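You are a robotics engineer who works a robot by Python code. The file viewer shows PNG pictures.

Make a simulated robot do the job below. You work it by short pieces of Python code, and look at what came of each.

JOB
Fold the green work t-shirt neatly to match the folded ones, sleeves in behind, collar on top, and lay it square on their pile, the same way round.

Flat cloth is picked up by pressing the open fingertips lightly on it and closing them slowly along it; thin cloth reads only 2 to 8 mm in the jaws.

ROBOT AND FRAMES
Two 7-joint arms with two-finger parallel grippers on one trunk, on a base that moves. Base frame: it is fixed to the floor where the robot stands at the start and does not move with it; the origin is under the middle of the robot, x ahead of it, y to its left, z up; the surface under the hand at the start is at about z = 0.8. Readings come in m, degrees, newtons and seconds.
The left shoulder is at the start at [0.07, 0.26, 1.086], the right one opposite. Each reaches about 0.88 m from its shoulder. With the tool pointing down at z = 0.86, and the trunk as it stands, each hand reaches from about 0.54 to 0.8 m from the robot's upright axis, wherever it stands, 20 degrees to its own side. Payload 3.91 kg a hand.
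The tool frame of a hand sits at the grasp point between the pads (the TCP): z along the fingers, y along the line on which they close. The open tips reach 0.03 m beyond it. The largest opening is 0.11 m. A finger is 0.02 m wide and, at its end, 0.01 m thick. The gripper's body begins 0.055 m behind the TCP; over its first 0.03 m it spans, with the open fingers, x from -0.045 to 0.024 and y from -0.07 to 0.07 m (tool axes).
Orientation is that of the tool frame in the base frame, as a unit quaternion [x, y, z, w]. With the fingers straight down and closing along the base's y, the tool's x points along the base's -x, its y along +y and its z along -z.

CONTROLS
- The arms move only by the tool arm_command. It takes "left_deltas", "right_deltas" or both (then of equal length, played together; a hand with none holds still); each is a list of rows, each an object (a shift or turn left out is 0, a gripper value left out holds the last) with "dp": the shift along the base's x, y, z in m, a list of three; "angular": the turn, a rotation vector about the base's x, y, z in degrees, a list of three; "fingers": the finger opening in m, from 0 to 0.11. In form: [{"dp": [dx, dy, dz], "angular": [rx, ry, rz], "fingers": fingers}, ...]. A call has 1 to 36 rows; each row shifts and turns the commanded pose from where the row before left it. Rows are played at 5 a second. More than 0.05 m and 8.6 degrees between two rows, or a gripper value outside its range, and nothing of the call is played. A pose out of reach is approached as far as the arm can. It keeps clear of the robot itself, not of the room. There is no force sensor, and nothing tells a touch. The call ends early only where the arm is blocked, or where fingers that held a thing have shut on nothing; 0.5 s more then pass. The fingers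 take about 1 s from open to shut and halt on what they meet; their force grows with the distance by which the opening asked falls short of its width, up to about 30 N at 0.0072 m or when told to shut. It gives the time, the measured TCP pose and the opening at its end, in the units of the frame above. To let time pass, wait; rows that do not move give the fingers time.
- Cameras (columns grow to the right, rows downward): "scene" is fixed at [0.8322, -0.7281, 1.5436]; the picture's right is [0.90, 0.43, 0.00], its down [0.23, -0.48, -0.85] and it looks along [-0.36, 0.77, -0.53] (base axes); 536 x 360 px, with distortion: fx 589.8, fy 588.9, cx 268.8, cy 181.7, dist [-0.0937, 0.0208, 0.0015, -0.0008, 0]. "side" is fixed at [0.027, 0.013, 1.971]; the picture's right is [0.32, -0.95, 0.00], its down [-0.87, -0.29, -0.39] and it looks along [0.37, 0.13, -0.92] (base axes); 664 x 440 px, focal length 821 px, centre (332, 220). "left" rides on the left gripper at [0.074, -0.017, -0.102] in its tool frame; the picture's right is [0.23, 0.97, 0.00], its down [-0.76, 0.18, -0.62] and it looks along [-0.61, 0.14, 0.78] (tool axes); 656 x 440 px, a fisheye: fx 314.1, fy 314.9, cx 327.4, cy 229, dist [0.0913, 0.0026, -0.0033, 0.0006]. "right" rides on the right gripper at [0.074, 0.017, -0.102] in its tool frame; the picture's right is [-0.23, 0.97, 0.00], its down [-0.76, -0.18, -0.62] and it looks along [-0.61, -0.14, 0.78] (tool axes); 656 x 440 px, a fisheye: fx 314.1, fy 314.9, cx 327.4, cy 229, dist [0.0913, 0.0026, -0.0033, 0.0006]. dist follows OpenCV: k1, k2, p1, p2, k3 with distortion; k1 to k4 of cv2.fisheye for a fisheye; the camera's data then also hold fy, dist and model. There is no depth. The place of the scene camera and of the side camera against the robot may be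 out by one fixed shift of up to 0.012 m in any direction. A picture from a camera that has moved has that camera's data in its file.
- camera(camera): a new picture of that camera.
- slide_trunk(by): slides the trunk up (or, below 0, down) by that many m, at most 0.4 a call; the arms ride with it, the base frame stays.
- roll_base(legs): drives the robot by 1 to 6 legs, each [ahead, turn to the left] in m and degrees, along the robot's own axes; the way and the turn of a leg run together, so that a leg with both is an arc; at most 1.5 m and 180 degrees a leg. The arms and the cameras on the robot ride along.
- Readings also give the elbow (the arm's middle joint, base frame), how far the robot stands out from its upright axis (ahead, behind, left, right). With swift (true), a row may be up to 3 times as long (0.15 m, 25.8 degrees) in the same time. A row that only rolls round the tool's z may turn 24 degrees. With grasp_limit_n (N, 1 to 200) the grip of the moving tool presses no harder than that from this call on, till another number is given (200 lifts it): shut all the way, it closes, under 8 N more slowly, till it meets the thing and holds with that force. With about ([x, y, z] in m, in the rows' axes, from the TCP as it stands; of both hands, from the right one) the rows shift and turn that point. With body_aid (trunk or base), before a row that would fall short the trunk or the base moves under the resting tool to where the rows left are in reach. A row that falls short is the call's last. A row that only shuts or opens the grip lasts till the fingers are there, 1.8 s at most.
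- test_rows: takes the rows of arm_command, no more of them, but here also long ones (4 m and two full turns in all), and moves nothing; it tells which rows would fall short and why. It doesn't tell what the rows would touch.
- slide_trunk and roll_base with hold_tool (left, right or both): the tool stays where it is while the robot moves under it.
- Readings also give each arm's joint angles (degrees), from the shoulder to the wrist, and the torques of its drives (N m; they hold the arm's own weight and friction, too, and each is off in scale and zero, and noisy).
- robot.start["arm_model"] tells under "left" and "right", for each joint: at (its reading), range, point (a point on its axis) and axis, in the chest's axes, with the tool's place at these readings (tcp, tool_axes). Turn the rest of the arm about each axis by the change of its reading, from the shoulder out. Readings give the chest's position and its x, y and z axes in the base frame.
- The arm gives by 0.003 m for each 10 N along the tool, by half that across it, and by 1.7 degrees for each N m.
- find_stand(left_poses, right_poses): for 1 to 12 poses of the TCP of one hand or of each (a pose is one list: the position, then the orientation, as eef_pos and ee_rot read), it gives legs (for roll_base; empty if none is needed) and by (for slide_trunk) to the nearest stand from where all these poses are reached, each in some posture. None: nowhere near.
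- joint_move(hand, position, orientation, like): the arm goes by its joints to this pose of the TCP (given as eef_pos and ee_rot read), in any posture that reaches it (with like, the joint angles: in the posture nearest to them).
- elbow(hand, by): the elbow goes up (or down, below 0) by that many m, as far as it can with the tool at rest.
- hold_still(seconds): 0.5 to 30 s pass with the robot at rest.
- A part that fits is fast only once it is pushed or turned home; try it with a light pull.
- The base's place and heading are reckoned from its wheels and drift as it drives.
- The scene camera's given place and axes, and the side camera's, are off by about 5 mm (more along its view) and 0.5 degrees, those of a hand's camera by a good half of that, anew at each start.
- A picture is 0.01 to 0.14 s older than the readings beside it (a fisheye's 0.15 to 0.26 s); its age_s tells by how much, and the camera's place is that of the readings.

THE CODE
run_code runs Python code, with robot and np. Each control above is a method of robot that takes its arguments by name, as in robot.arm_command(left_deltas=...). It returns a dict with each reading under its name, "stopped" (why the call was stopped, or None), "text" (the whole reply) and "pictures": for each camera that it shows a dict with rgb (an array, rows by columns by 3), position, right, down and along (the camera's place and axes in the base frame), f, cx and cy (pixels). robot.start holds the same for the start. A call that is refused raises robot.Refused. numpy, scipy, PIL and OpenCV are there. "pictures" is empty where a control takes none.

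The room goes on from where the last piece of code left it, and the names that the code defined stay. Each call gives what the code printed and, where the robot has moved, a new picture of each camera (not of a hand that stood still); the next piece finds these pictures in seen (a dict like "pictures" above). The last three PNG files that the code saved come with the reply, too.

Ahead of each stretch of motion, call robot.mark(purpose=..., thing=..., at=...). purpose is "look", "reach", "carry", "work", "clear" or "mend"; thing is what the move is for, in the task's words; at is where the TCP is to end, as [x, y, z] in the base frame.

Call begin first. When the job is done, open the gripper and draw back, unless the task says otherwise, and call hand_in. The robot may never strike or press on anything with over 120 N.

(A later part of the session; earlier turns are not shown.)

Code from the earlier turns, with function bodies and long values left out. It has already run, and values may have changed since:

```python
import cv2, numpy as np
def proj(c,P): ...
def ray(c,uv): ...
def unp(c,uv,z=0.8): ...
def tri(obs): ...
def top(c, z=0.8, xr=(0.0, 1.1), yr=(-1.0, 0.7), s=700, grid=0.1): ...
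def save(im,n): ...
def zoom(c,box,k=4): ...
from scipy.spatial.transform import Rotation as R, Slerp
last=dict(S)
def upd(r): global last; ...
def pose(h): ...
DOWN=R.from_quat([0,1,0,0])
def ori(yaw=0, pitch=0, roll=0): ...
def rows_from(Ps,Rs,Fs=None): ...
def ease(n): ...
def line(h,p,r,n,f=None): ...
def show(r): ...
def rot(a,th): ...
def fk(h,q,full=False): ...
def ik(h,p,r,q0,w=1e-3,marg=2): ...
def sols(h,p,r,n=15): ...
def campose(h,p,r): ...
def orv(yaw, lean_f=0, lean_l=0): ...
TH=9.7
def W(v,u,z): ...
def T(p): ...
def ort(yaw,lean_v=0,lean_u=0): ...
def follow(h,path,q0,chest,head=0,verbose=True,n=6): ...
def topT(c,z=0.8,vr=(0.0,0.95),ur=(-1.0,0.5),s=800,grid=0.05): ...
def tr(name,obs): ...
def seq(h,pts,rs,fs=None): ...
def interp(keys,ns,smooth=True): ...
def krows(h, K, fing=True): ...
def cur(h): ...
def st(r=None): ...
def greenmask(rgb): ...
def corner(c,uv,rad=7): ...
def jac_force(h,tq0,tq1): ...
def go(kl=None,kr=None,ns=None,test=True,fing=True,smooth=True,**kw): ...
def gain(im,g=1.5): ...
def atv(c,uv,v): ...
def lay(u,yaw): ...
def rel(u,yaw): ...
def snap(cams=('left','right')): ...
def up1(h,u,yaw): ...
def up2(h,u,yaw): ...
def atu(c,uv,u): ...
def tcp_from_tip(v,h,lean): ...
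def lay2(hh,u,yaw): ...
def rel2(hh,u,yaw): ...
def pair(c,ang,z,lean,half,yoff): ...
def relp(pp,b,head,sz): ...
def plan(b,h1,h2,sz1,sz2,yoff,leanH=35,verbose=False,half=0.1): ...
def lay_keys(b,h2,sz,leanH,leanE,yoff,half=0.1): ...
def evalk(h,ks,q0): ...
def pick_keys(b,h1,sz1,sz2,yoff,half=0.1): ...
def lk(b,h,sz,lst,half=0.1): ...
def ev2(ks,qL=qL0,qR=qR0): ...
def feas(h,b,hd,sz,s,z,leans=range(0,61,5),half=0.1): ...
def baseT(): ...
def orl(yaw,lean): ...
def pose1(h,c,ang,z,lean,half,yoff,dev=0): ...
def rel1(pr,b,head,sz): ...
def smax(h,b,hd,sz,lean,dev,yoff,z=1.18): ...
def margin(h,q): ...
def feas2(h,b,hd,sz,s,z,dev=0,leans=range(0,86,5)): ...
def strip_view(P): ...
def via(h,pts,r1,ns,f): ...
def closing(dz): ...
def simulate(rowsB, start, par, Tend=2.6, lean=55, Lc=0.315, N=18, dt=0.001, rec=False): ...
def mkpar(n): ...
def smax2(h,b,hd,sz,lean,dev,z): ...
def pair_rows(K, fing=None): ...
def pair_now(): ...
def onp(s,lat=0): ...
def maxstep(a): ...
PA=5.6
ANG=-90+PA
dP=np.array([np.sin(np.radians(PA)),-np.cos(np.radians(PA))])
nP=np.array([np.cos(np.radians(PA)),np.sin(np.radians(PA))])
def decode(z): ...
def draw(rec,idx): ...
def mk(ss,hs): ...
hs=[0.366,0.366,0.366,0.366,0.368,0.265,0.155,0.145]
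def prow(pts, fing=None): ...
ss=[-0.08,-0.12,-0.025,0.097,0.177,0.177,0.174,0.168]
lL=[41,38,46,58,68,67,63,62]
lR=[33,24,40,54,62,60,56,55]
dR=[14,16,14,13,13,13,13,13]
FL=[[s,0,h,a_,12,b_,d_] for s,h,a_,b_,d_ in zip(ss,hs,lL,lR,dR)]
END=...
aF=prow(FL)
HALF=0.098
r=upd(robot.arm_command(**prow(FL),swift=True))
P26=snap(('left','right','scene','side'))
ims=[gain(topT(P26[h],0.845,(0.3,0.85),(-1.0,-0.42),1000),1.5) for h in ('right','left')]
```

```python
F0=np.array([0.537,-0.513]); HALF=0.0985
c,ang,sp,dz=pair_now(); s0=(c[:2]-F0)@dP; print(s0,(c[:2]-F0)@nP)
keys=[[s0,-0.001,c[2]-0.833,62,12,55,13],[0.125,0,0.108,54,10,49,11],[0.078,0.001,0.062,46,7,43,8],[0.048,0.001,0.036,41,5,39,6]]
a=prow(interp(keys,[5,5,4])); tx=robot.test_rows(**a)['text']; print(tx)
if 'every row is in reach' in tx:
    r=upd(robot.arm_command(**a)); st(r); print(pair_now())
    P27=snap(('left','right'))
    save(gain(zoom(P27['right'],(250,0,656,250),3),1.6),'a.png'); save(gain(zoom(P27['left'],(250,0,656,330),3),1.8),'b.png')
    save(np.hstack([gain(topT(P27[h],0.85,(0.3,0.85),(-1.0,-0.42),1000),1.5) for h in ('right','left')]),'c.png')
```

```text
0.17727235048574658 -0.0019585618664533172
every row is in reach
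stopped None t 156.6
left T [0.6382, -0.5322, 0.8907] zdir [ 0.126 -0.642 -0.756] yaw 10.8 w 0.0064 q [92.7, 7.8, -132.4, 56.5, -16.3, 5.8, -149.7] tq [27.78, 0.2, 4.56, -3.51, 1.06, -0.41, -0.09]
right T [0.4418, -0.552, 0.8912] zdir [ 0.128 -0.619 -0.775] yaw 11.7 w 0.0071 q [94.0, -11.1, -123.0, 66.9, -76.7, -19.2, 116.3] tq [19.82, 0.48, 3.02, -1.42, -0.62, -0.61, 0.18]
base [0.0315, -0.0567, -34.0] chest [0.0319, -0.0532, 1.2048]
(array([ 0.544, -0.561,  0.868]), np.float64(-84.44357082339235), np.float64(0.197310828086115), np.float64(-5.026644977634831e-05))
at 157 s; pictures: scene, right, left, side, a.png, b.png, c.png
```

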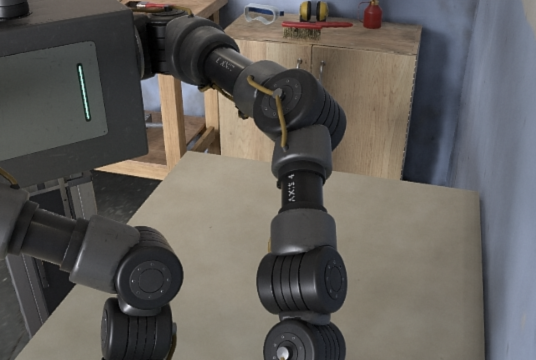

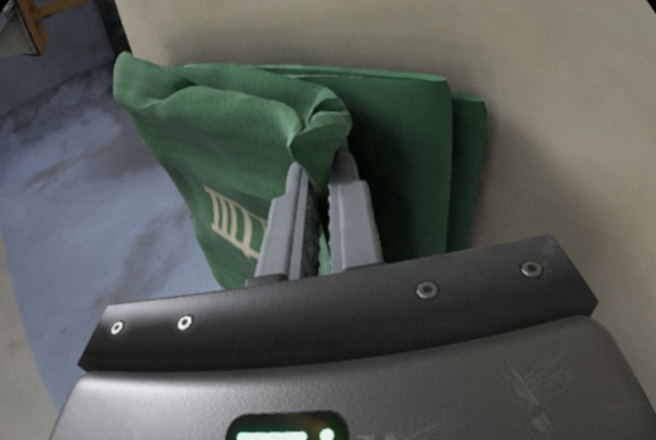

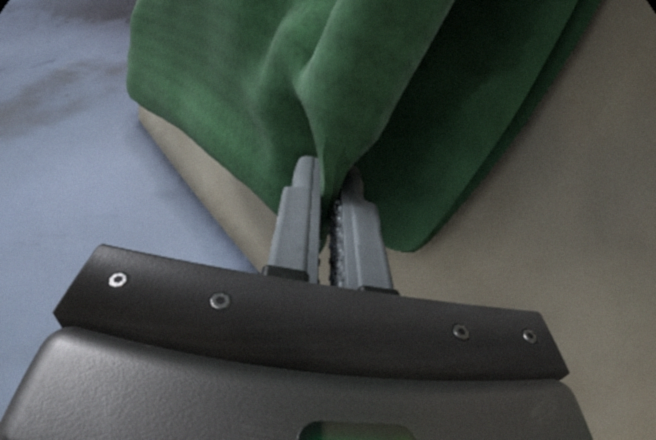

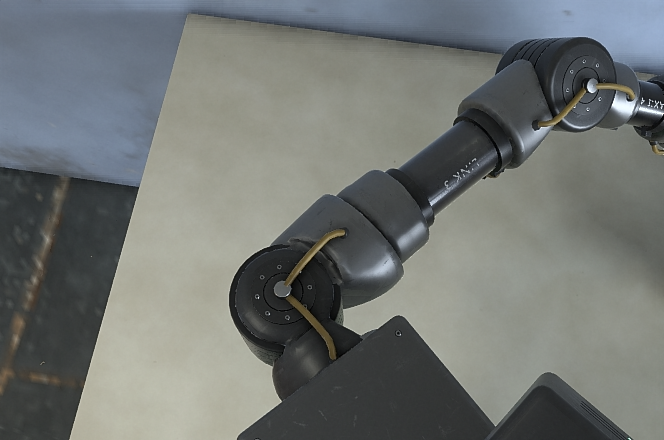

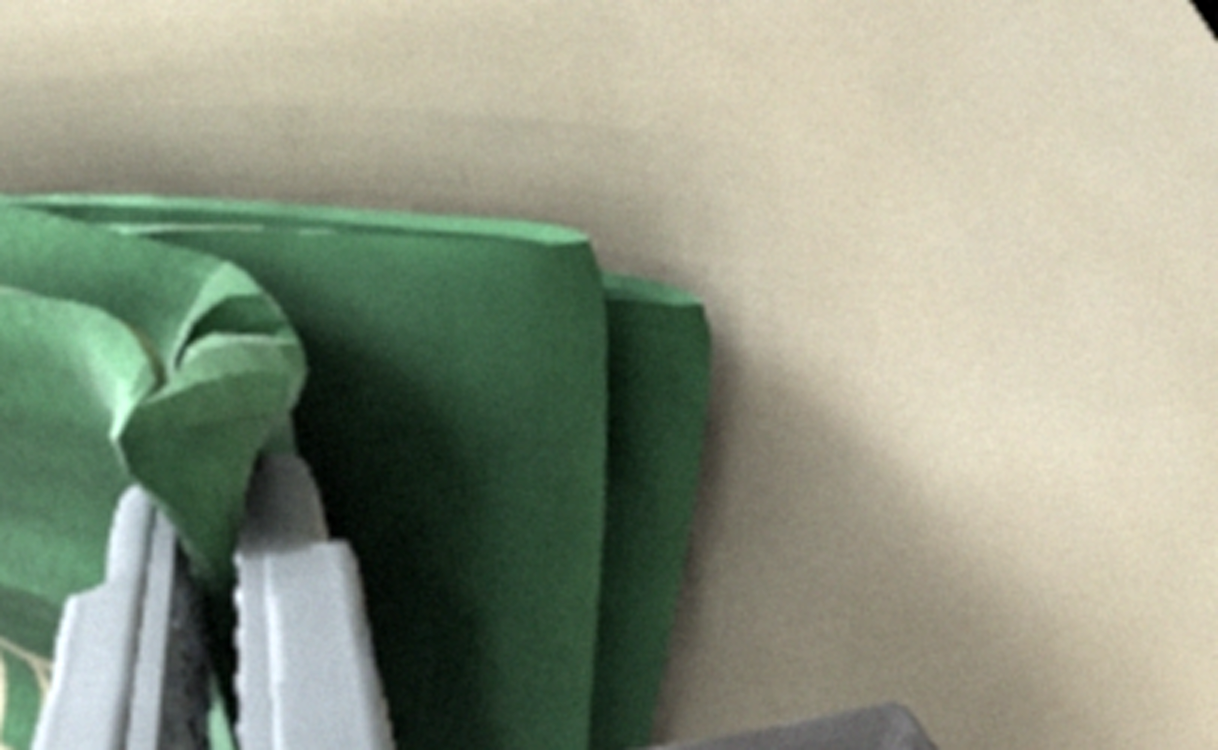

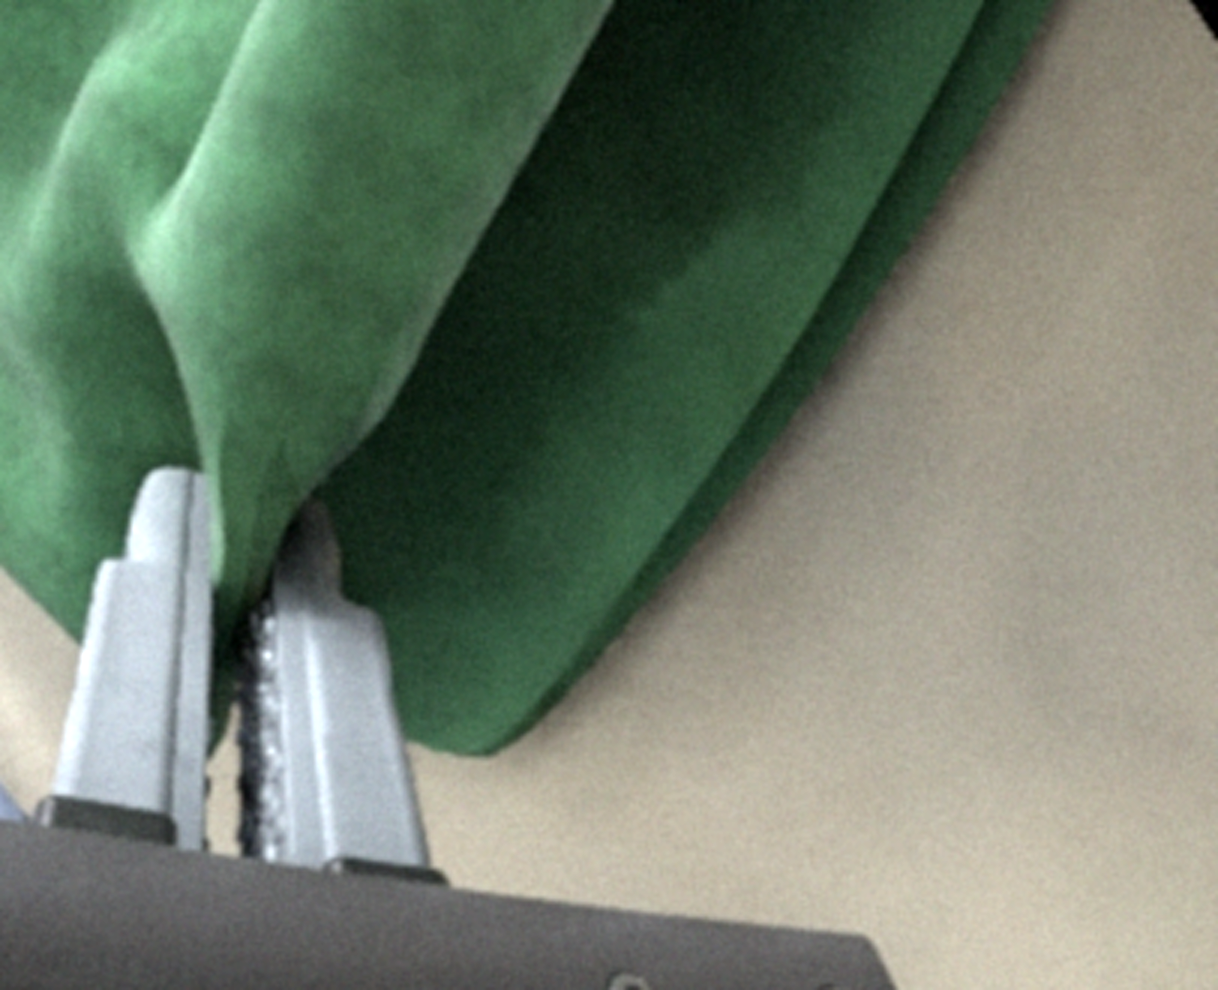

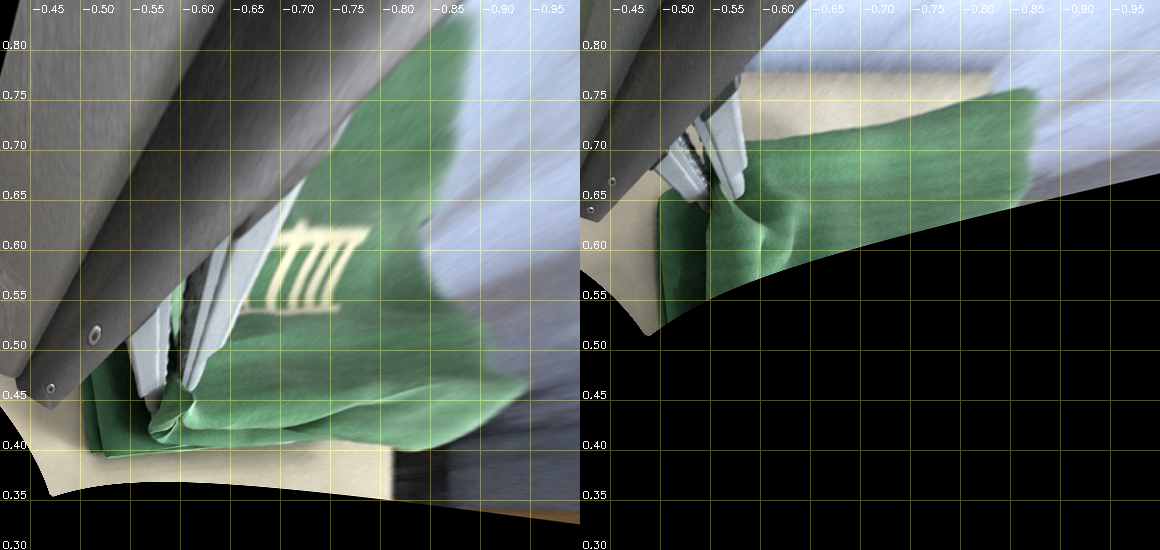

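```python
acc=np.mean([robot.camera(camera='right')['pictures']['right']['rgb'].astype(float) for i in range(4)],0)
c=dict(P27['right']); c['rgb']=np.clip(acc*1.9,0,255).astype(np.uint8)
# upright pinhole view from the right hand camera
def view(c,target,fov=60,size=(1200,700)):
    o=np.asarray(c['position']); al=target-o; al/=np.linalg.norm(al); rt=np.cross(al,[0,0,1.]); rt/=np.linalg.norm(rt); dn=np.cross(al,rt)
    f=size[0]/2/np.tan(np.radians(fov/2)); X,Y=np.meshgrid(np.arange(size[0])-size[0]/2,np.arange(size[1])-size[1]/2)
    uv=proj(c,o+al+X[...,None]/f*rt+Y[...,None]/f*dn).astype(np.float32)
    return cv2.remap(np.ascontiguousarray(c['rgb']),uv[...,0],uv[...,1],cv2.INTER_CUBIC),dict(position=o,right=rt,down=dn,along=al,f=f,cx=size[0]/2,cy=size[1]/2)
im,vc=view(c,W(0.54,-0.76,0.86),75)
def outline(im,vc,z,col):
    pts=[(0,-0.135),(0.318,-0.135),(0.33,-0.09),(0.347,-0.075),(0.33,-0.04),(0.327,0),(0.33,0.04),(0.347,0.075),(0.33,0.09),(0.318,0.135),(0,0.135)]
    uv=proj(vc,[W(*onp(*p),z) for p in pts]); cv2.polylines(im,[uv.astype(np.int32)],False,col,1)
outline(im,vc,0.833,(255,0,0)); outline(im,vc,0.86,(255,255,0)); save(im,'a.png')
c=dict(P27['left']); c['rgb']=gain(c['rgb'],1.9)
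im,vc=view(c,W(0.67,-0.76,0.86),75); outline(im,vc,0.833,(255,0,0)); outline(im,vc,0.86,(255,255,0)); save(im,'b.png')
print(T(P27['right']['position']),T(P27['left']['position']))
```

```text
[ 0.353 -0.49   0.959] [ 0.556 -0.492  0.979]
at 157 s; pictures: a.png, b.png
```

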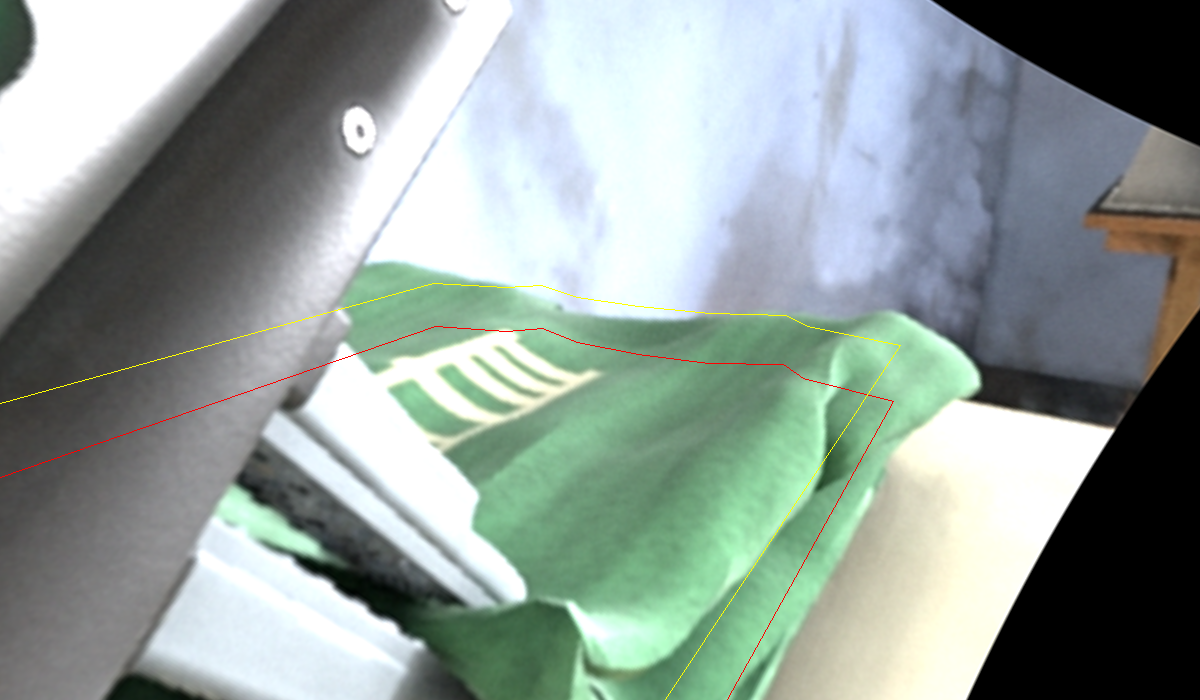

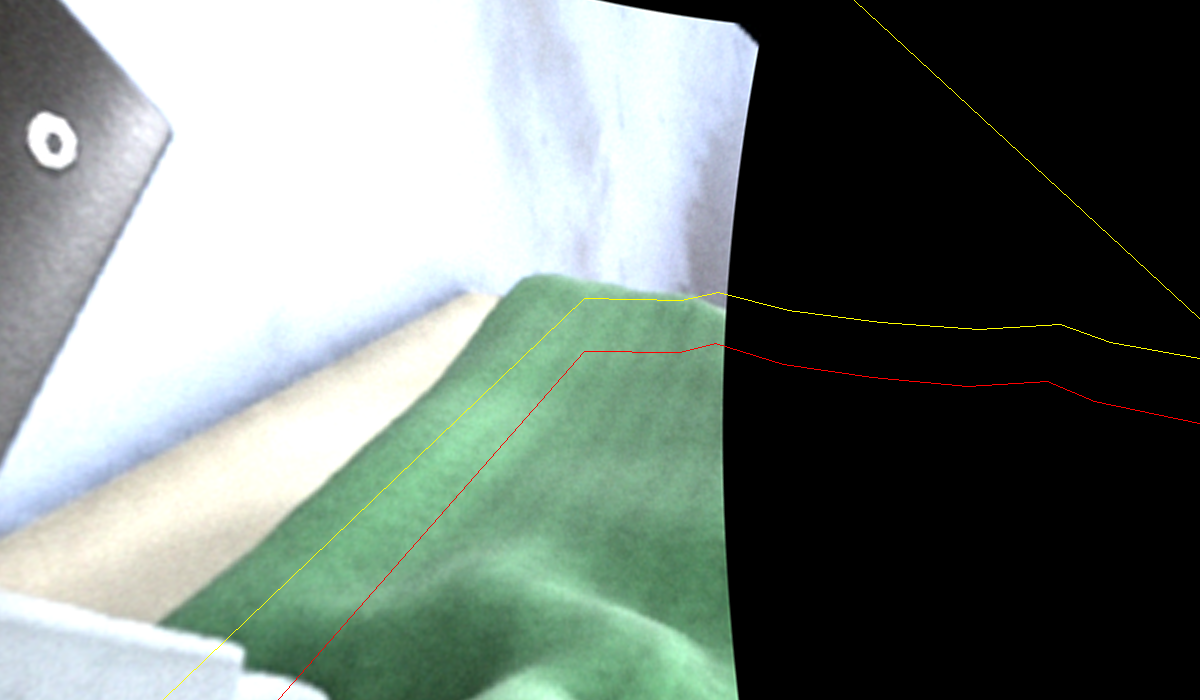

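```python
keys=[[0.048,0.001,0.036,41,5,39,6],[0.085,0.001,0.07,46,7,28,6],[0.148,0,0.133,56,11,14,6]]
a=prow(interp(keys,[4,7])); tx=robot.test_rows(**a)['text']; print(tx)
if 'every row is in reach' in tx:
    robot.mark(purpose="look",thing="green work t-shirt, collar end",at=W(*onp(0.14,-0.1),0.995).tolist())
    r=upd(robot.arm_command(**a)); st(r); print(pair_now())
    P28=snap(('left','right'))
    c=dict(P28['right']); c['rgb']=gain(c['rgb'],1.7)
    im,vc=view(c,W(0.5,-0.8,0.85),65); outline(im,vc,0.833,(255,0,0)); outline(im,vc,0.86,(255,255,0)); save(im,'a.png')
    save(gain(topT(P28['right'],0.86,(0.33,0.75),(-0.96,-0.48),2000),1.7),'b.png')
```

```text
every row is in reach
stopped None t 159.7
left T [0.6419, -0.6268, 0.9834] zdir [ 0.234 -0.795 -0.56 ] yaw 16.5 w 0.0064 q [92.3, -0.9, -127.5, 40.6, -12.9, 3.3, -146.4] tq [28.61, 0.62, 3.83, -4.67, 1.59, -0.74, -0.1]
right T [0.4517, -0.6632, 0.996] zdir [ 0.045 -0.235 -0.971] yaw 11.5 w 0.0069 q [100.2, -11.5, -138.3, 25.7, -70.3, 35.8, 77.5] tq [22.63, 1.46, 0.27, -3.94, 0.07, -0.29, 0.19]
base [0.0315, -0.0567, -34.0] chest [0.0318, -0.0533, 1.2054]
(array([ 0.551, -0.66 ,  0.967]), np.float64(-84.2817903931359), np.float64(0.1967781482264149), np.float64(0.00028144675631858185))
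at 160 s; pictures: scene, right, left, side, a.png, b.png
```

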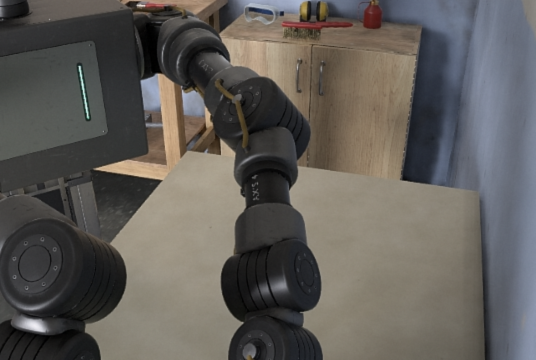

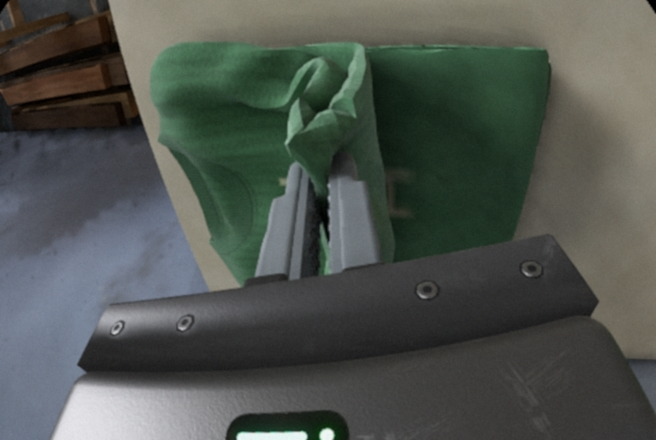

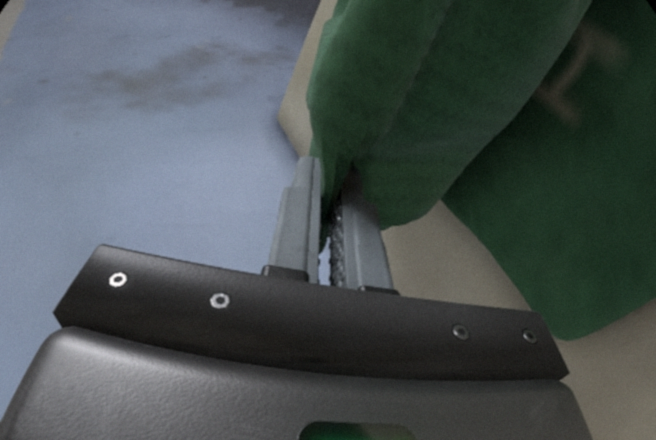

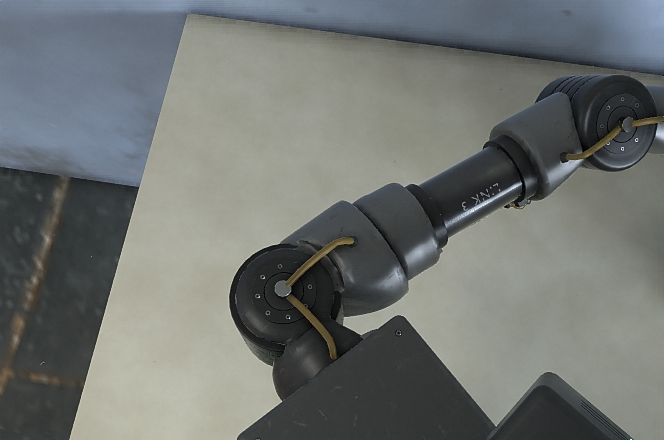

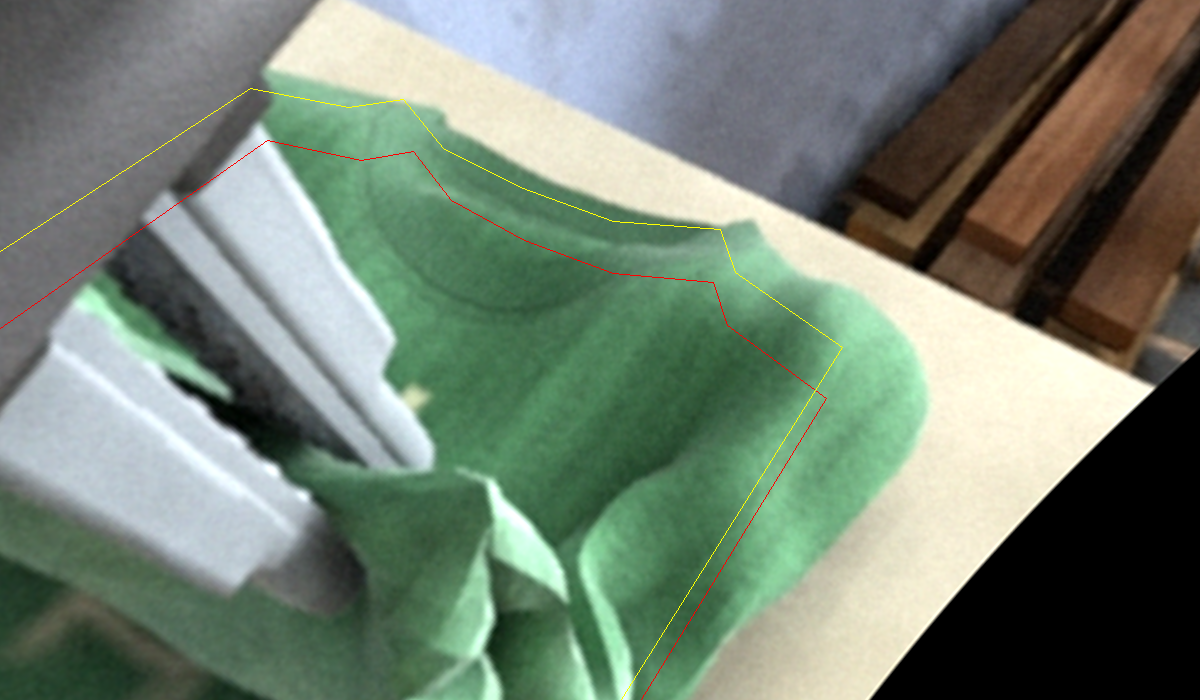

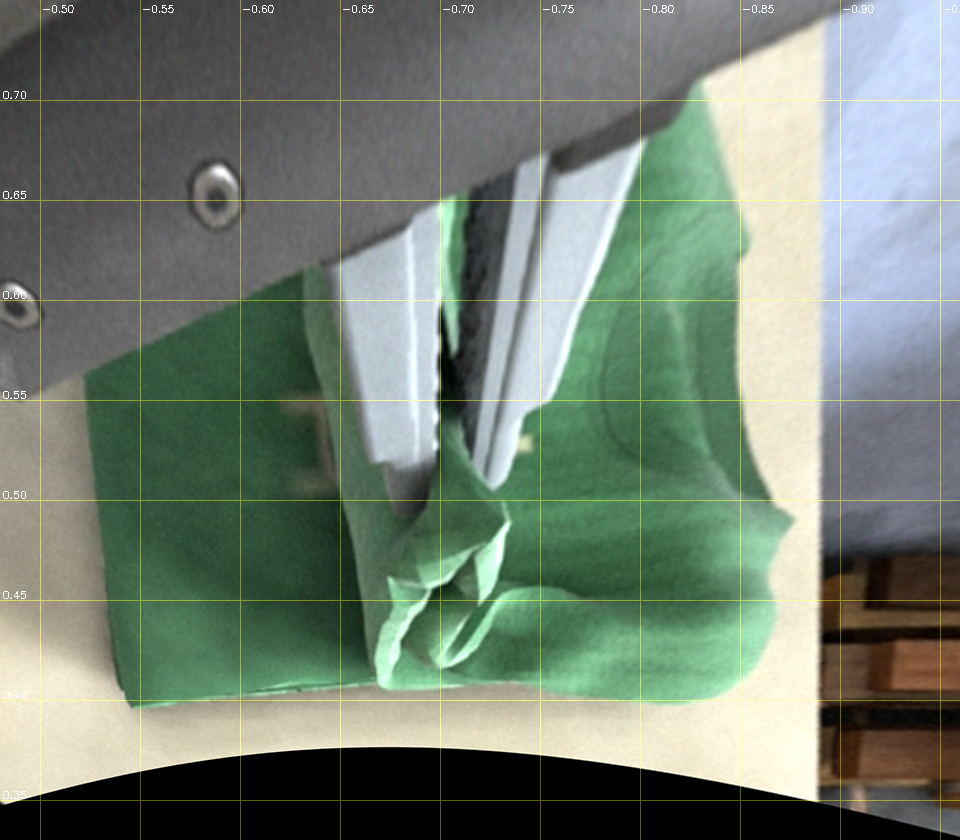

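```python
keys=[[0.148,0,0.133,56,11,14,6],[0.095,0,0.08,48,8,30,6],[0.055,0,0.043,42,5,38,6],[0.031,0,0.024,40,4,38,5]]
a=prow(interp(keys,[6,4,4])); tx=robot.test_rows(**a)['text']; print(tx)
if 'every row is in reach' in tx:
    robot.mark(purpose="carry",thing="green work t-shirt, onto the pile",at=W(*onp(0.012,-0.1),0.88).tolist())
    r=upd(robot.arm_command(**a)); st(r); print(pair_now())
    P29=snap(('left','right'))
    save(np.hstack([gain(topT(P29[h],0.845,(0.33,0.78),(-0.8,-0.42),1500),1.6) for h in ('right','left')]),'a.png')
```

```text
every row is in reach
stopped None t 166.6
left T [0.6349, -0.5152, 0.8798] zdir [ 0.109 -0.638 -0.762] yaw 9.7 w 0.0066 q [92.5, 10.0, -132.9, 60.6, -15.1, 4.1, -150.8] tq [27.26, 0.23, 4.15, -3.82, 0.84, -0.18, -0.08]
right T [0.4381, -0.5348, 0.8802] zdir [ 0.118 -0.606 -0.787] yaw 10.6 w 0.0069 q [93.0, -12.4, -123.4, 67.6, -77.1, -18.5, 119.6] tq [18.77, 0.11, 3.13, -1.12, -0.69, -0.4, 0.1]
base [0.0315, -0.0567, -34.0] chest [0.0319, -0.053, 1.2064]
(array([ 0.54 , -0.544,  0.857]), np.float64(-84.6112109002851), np.float64(0.19740883501002163), np.float64(-0.00034869589934660716))
at 167 s; pictures: scene, right, left, side, a.png
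```

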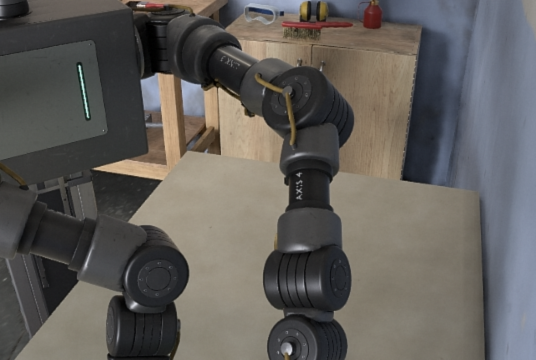

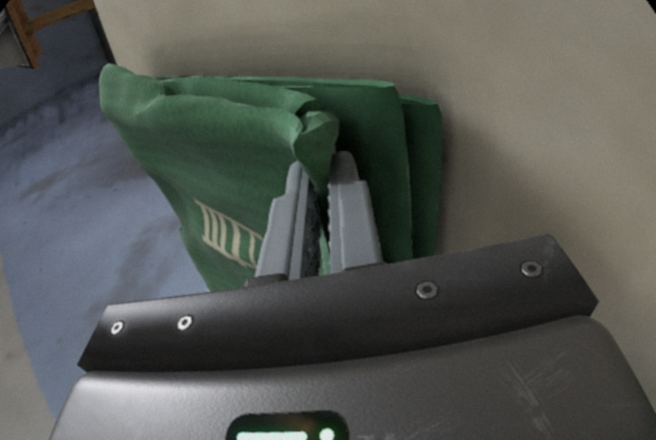

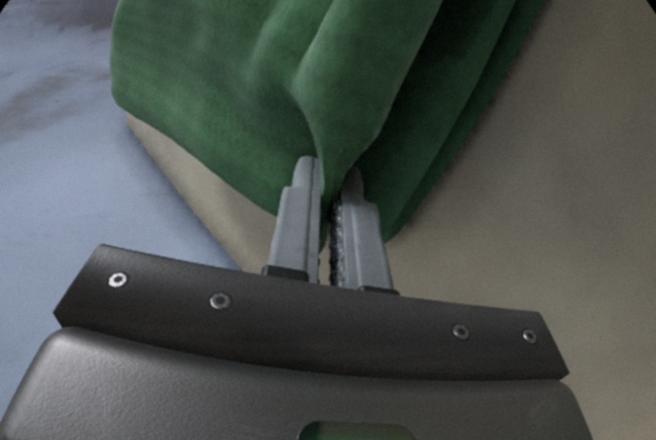

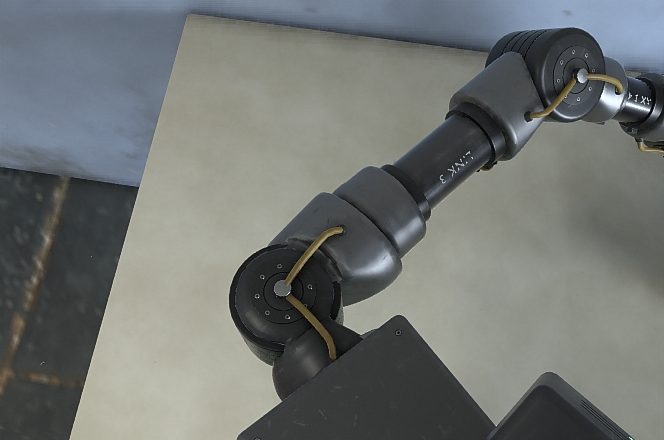

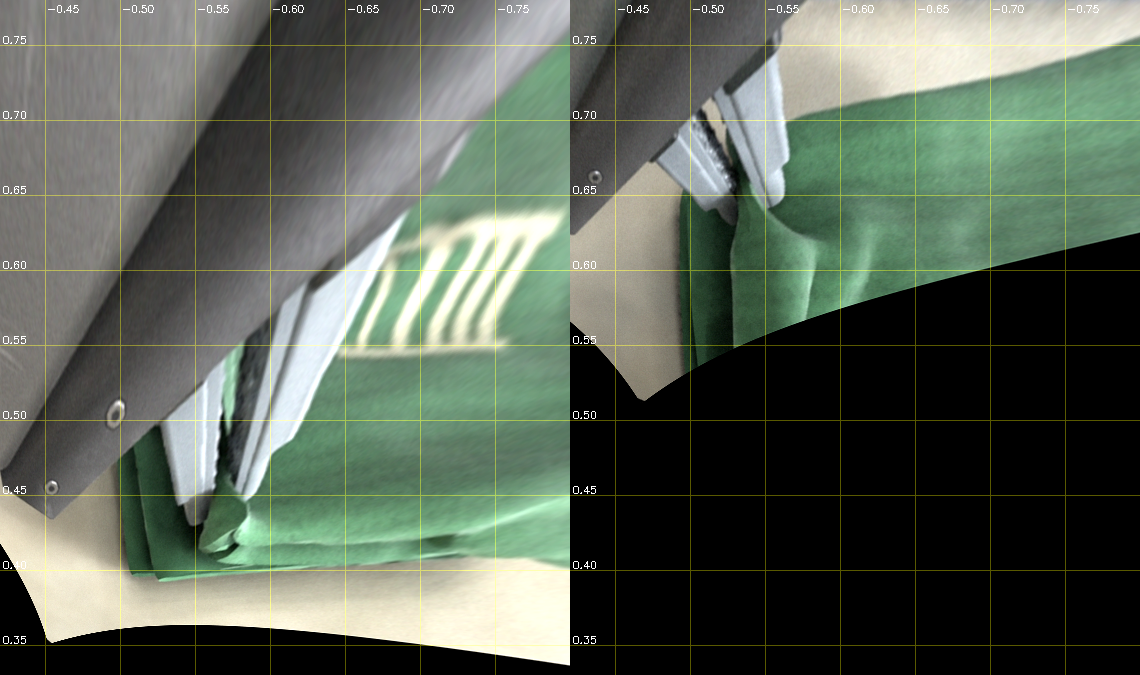

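```python
keys=[[0.031,0,0.024,40,4,38,5],[0.028,0,0.025,40,4,38,5],[0.024,0,0.027,40,4,38,5],[-0.02,0,0.05,36,5,30,6],[-0.035,0,0.13,28,6,18,8],[0.02,0,0.29,26,8,12,8]]
ns=[3,2,5,4,6]; K=interp(keys,ns); fing=list(np.interp(np.arange(1,len(K)+1),[0,3,5,10,20],[0.007,0.026,0.034,0.04,0.08]))
a=prow(K,fing); print(maxstep(a)); tx=robot.test_rows(**a)['text']; print(tx)
if 'every row is in reach' in tx:
    robot.mark(purpose="clear",thing="green work t-shirt",at=W(*onp(0.01,-0.1),1.15).tolist())
    r=upd(robot.arm_command(**a)); st(r)
    P30=snap(('left','right'))
    save(np.hstack([gain(topT(P30[h],0.86,(0.33,0.8),(-0.93,-0.45),1300),1.6) for h in ('right','left')]),'a.png')
```

```text
(np.float64(0.033996088422597145), np.float64(3.5714301412905067))
every row is in reach
stopped None t 175.3
left T [0.6342, -0.5103, 1.1495] zdir [ 0.099 -0.422 -0.901] yaw 13.3 w 0.0799 q [119.3, 0.2, -136.0, 48.7, -41.7, 41.1, -145.0] tq [26.8, 2.1, 2.93, -5.66, 0.66, -0.33, 0.0]
right T [0.4396, -0.5367, 1.1514] zdir [ 0.047 -0.201 -0.978] yaw 13.8 w 0.0802 q [125.3, -9.6, -127.4, 58.0, -74.6, 40.0, 94.7] tq [18.86, 4.45, 1.71, -4.99, -0.17, -0.14, 0.1]
base [0.0315, -0.0567, -34.0] chest [0.032, -0.053, 1.2056]
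at 175 s; pictures: scene, right, left, side, a.png
```

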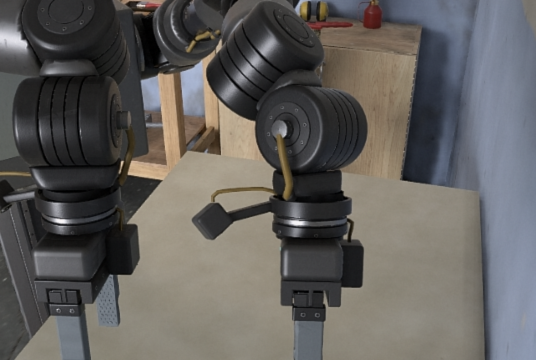

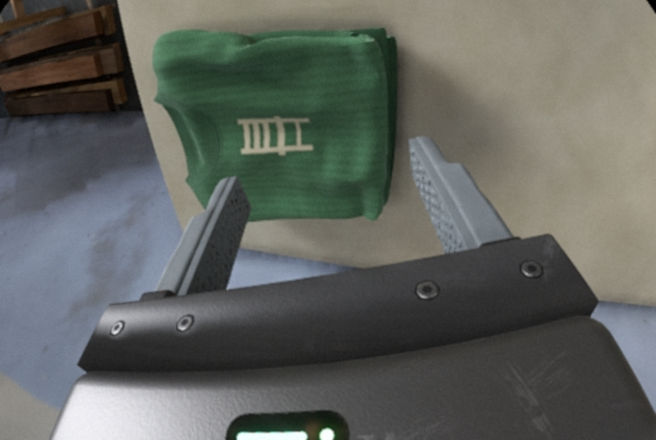

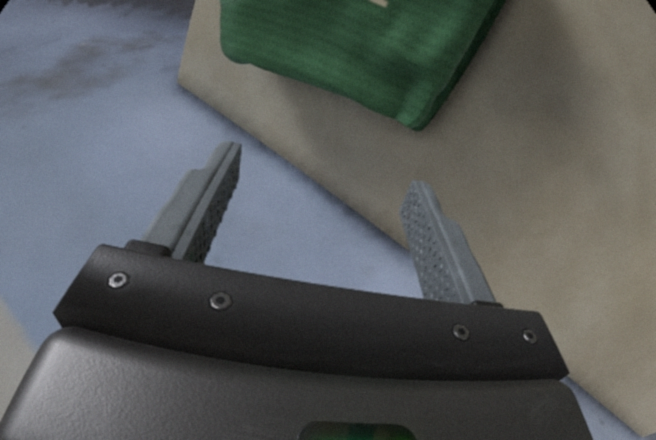

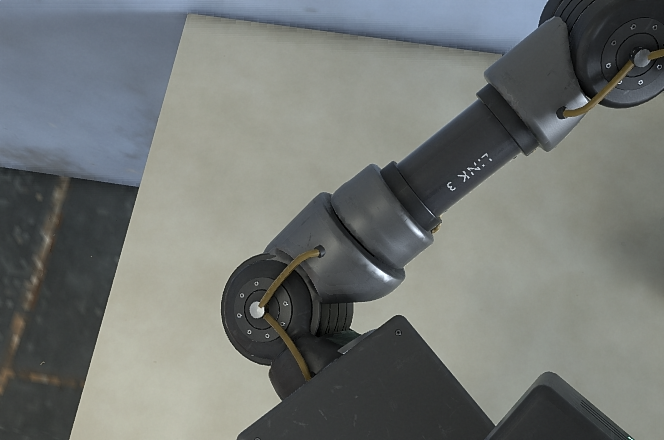

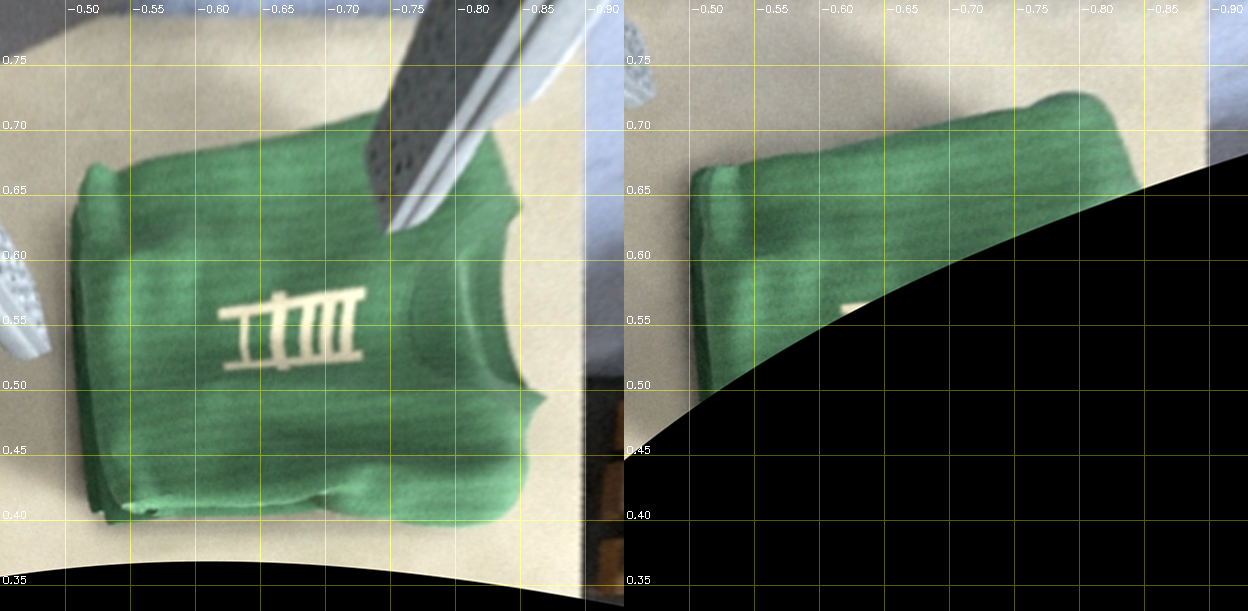

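```python
def avg(h,n=5):
    c=dict(robot.camera(camera=h)['pictures'][h]); c['rgb']=np.mean([robot.camera(camera=h)['pictures'][h]['rgb'].astype(float) for i in range(n)],0).astype(np.uint8); return c
cR=avg('right'); cL=avg('left')
save(gain(zoom(cR,(140,10,420,240),4),1.7),'a.png')
save(gain(zoom(P29['right'],(90,50,330,300),4),1.7),'b.png')
def pf(p): p=T(p); d=p[:2]-F0; return np.array([d@dP,d@nP,p[2]])
for name,obs in {
 'logo top near':[(cR,(237,120)),(P29['right'],(195,202))],
 'logo top far':[(cR,(240,152)),(P29['right'],(202,238))],
 'logo bottom near':[(cR,(310,119)),(P29['right'],(260,237))],
 'neck near':[(cR,(154,99)),(P28['right'],(159,141))],
 'logo bottom far':[(cR,(313,148)),(cL,(386,5))],
 'far fold corner':[(cR,(373,220)),(cL,(404,124))]}.items():
    p,e=tri(obs); print(name,pf(p),np.round(e,4))
```

```text
logo top near [ 0.214 -0.029  0.856] [0.003 0.003]
logo top far [0.217 0.015 0.867] [0.001 0.001]
logo bottom near [ 0.105 -0.032  0.861] [0.001 0.001]
neck near [ 0.352 -0.081  0.861] [0.003 0.003]
logo bottom far [0.108 0.016 0.854] [0. 0.]
far fold corner [0.023 0.131 0.865] [0.001 0.001]
at 175 s; pictures: a.png, b.png
```

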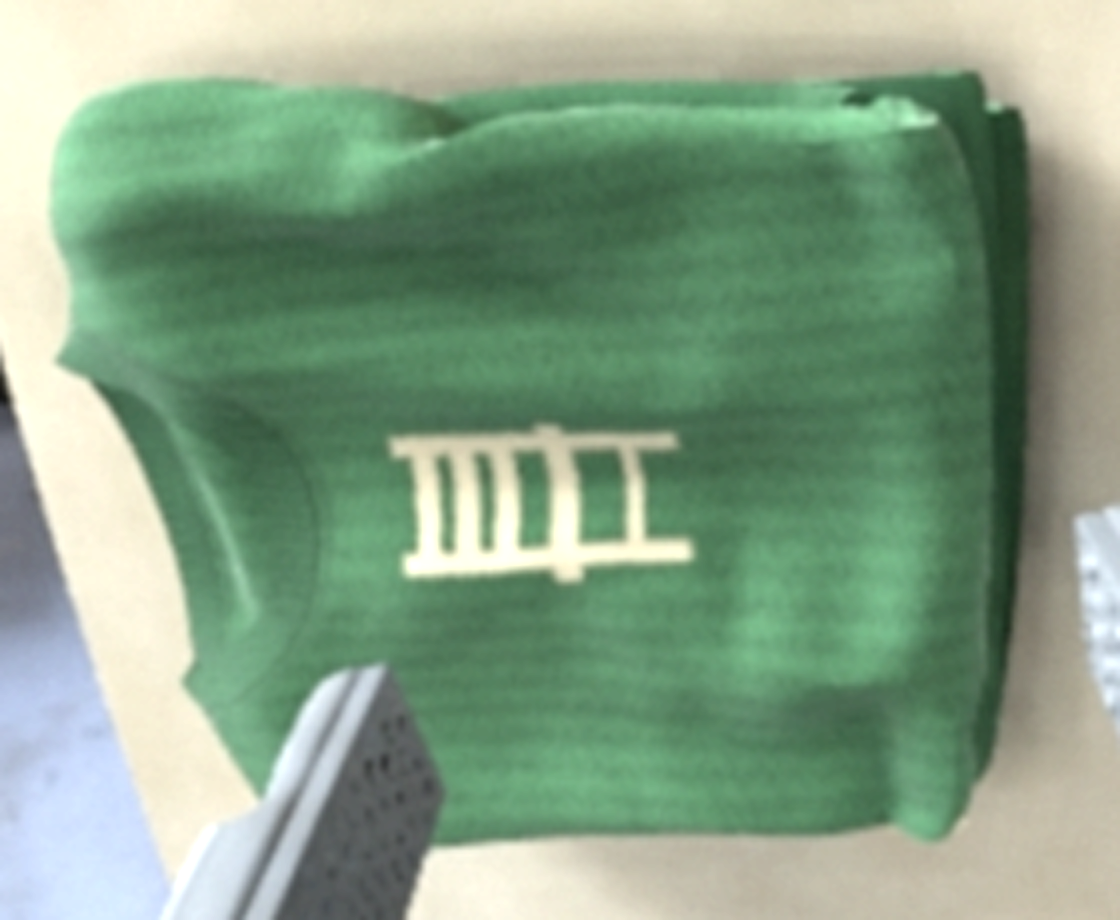

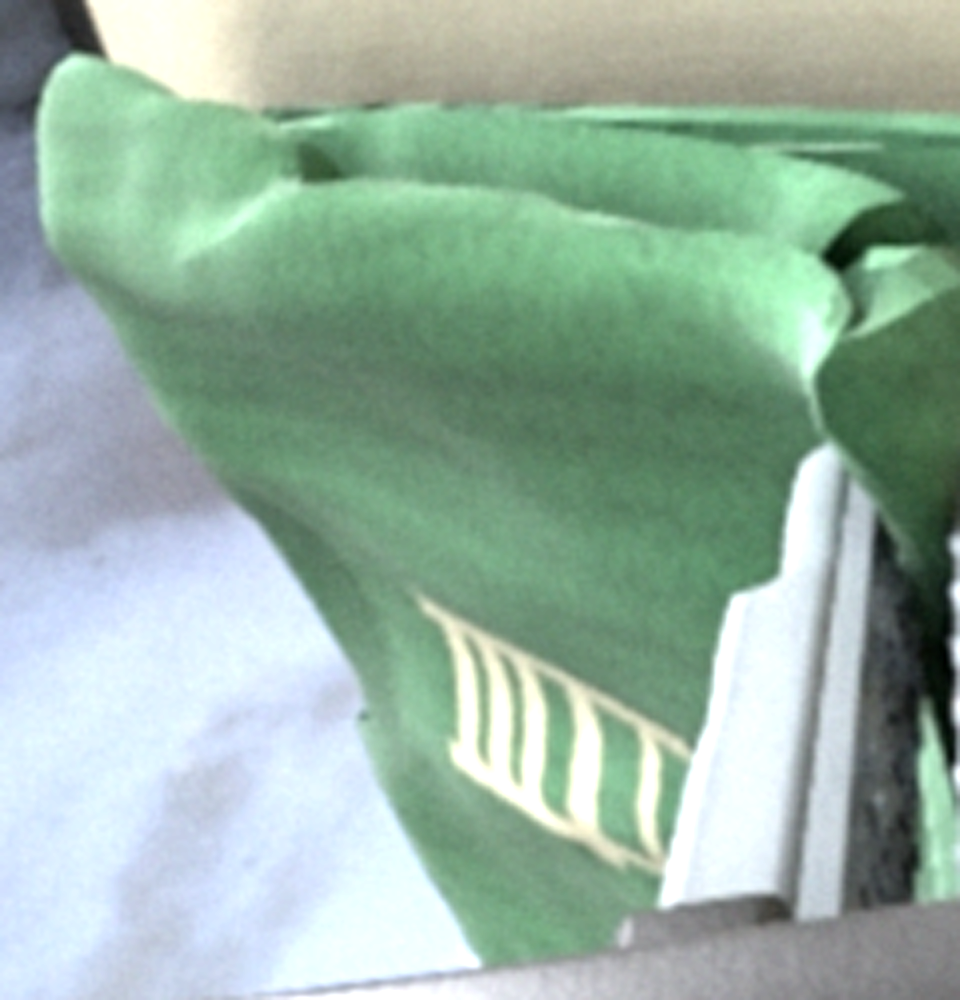

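```python
def side_pose(s,lat,z,lean,yaw=0,roll=0):
    # fingers point toward +nP (lean from vertical), jaws along the pile's side
    Rr=R.from_euler('z',TH+PA+yaw,degrees=True)*R.from_euler('y',-lean,degrees=True)*R.from_euler('z',roll,degrees=True)*DOWN
    return W(*onp(s,lat),z)-Rr.apply([0,0,0.03]),Rr
def tips_rows(h,K,f=None):
    ps=[side_pose(*k) for k in K]; return seq(h,[p for p,_ in ps],[o for _,o in ps],None if f is None else [f]*len(K))
b,hd,ch=baseT()
for lean in (30,45,60):
  for yaw in (0,-15):
    q=np.array(last['right_joint angles'],float); out=[]
    for lat in (-0.21,-0.16,-0.11):
        q,e=ik('right',*rel1(side_pose(0.275,lat,0.853,lean,yaw),ch[:2],hd,ch[2]),q,w=3e-4,marg=2); out.append(round(e,3))
    print(lean,yaw,out,q.round(0))
```

```text
30 0 [np.float64(0.0), np.float64(0.0), np.float64(0.012)] [  81.    7. -145.   11.  -10.   53.  105.]
30 -15 [np.float64(0.0), np.float64(0.0), np.float64(0.0)] [  84.    7. -137.   19.  -24.   40.  107.]
45 0 [np.float64(0.0), np.float64(0.0), np.float64(0.0)] [  79.   14. -122.   18.  -13.   45.   87.]
45 -15 [np.float64(0.0), np.float64(0.0), np.float64(0.0)] [  83.   23. -116.   44.  -18.   16.   95.]
60 0 [np.float64(0.0), np.float64(0.0), np.float64(0.0)] [  72.   21. -103.   25.   -8.   41.   77.]
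60 -15 [np.float64(0.0), np.float64(0.0), np.float64(0.0)] [  75.   29. -109.   51.   -1.   11.   91.]
at 175 s; pictures: none, as the robot has not moved
```

```python
p1,r1=side_pose(0.275,-0.225,0.856,50); pm,_=side_pose(0.19,-0.22,0.97,40)
rows=via('right',[T(pm),T(p1)],r1,[9,8],0.04)
tx=robot.test_rows(right_deltas=rows)['text']; print(tx,maxstep({'r':rows}))
if 'every row is in reach' in tx:
    robot.mark(purpose="reach",thing="green work t-shirt, near shoulder corner",at=p1.tolist())
    r=upd(robot.arm_command(right_deltas=rows)); st(r)
    c=avg('right',4); P31=dict(right=c); c2=dict(c); c2['rgb']=gain(c['rgb'],1.5)
    im,vc=view(c2,W(*onp(0.22,-0.135),0.85),100,(1300,600)); outline(im,vc,0.833,(255,0,0)); save(im,'a.png')
```

```text
every row is in reach (np.float64(0.03816731635174302), np.float64(3.767153885934971))
stopped None t 179.3
left T [0.6337, -0.5104, 1.1499] zdir [ 0.099 -0.422 -0.901] yaw 13.3 w 0.0799 q [119.2, 0.3, -136.0, 48.8, -41.7, 41.1, -145.0] tq [26.94, 1.47, 2.43, -6.37, 0.65, -0.36, -0.07]
right T [0.3161, -0.811, 0.8758] zdir [ 0.764  0.077 -0.641] yaw 5.4 w 0.0392 q [81.2, 40.7, -112.5, 56.2, -13.1, 29.4, 77.6] tq [19.51, 0.94, 4.76, -0.86, 1.53, 0.33, 0.18]
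base [0.0315, -0.0567, -34.0] chest [0.0314, -0.0531, 1.206]
at 179 s; pictures: scene, right, side, a.png
```

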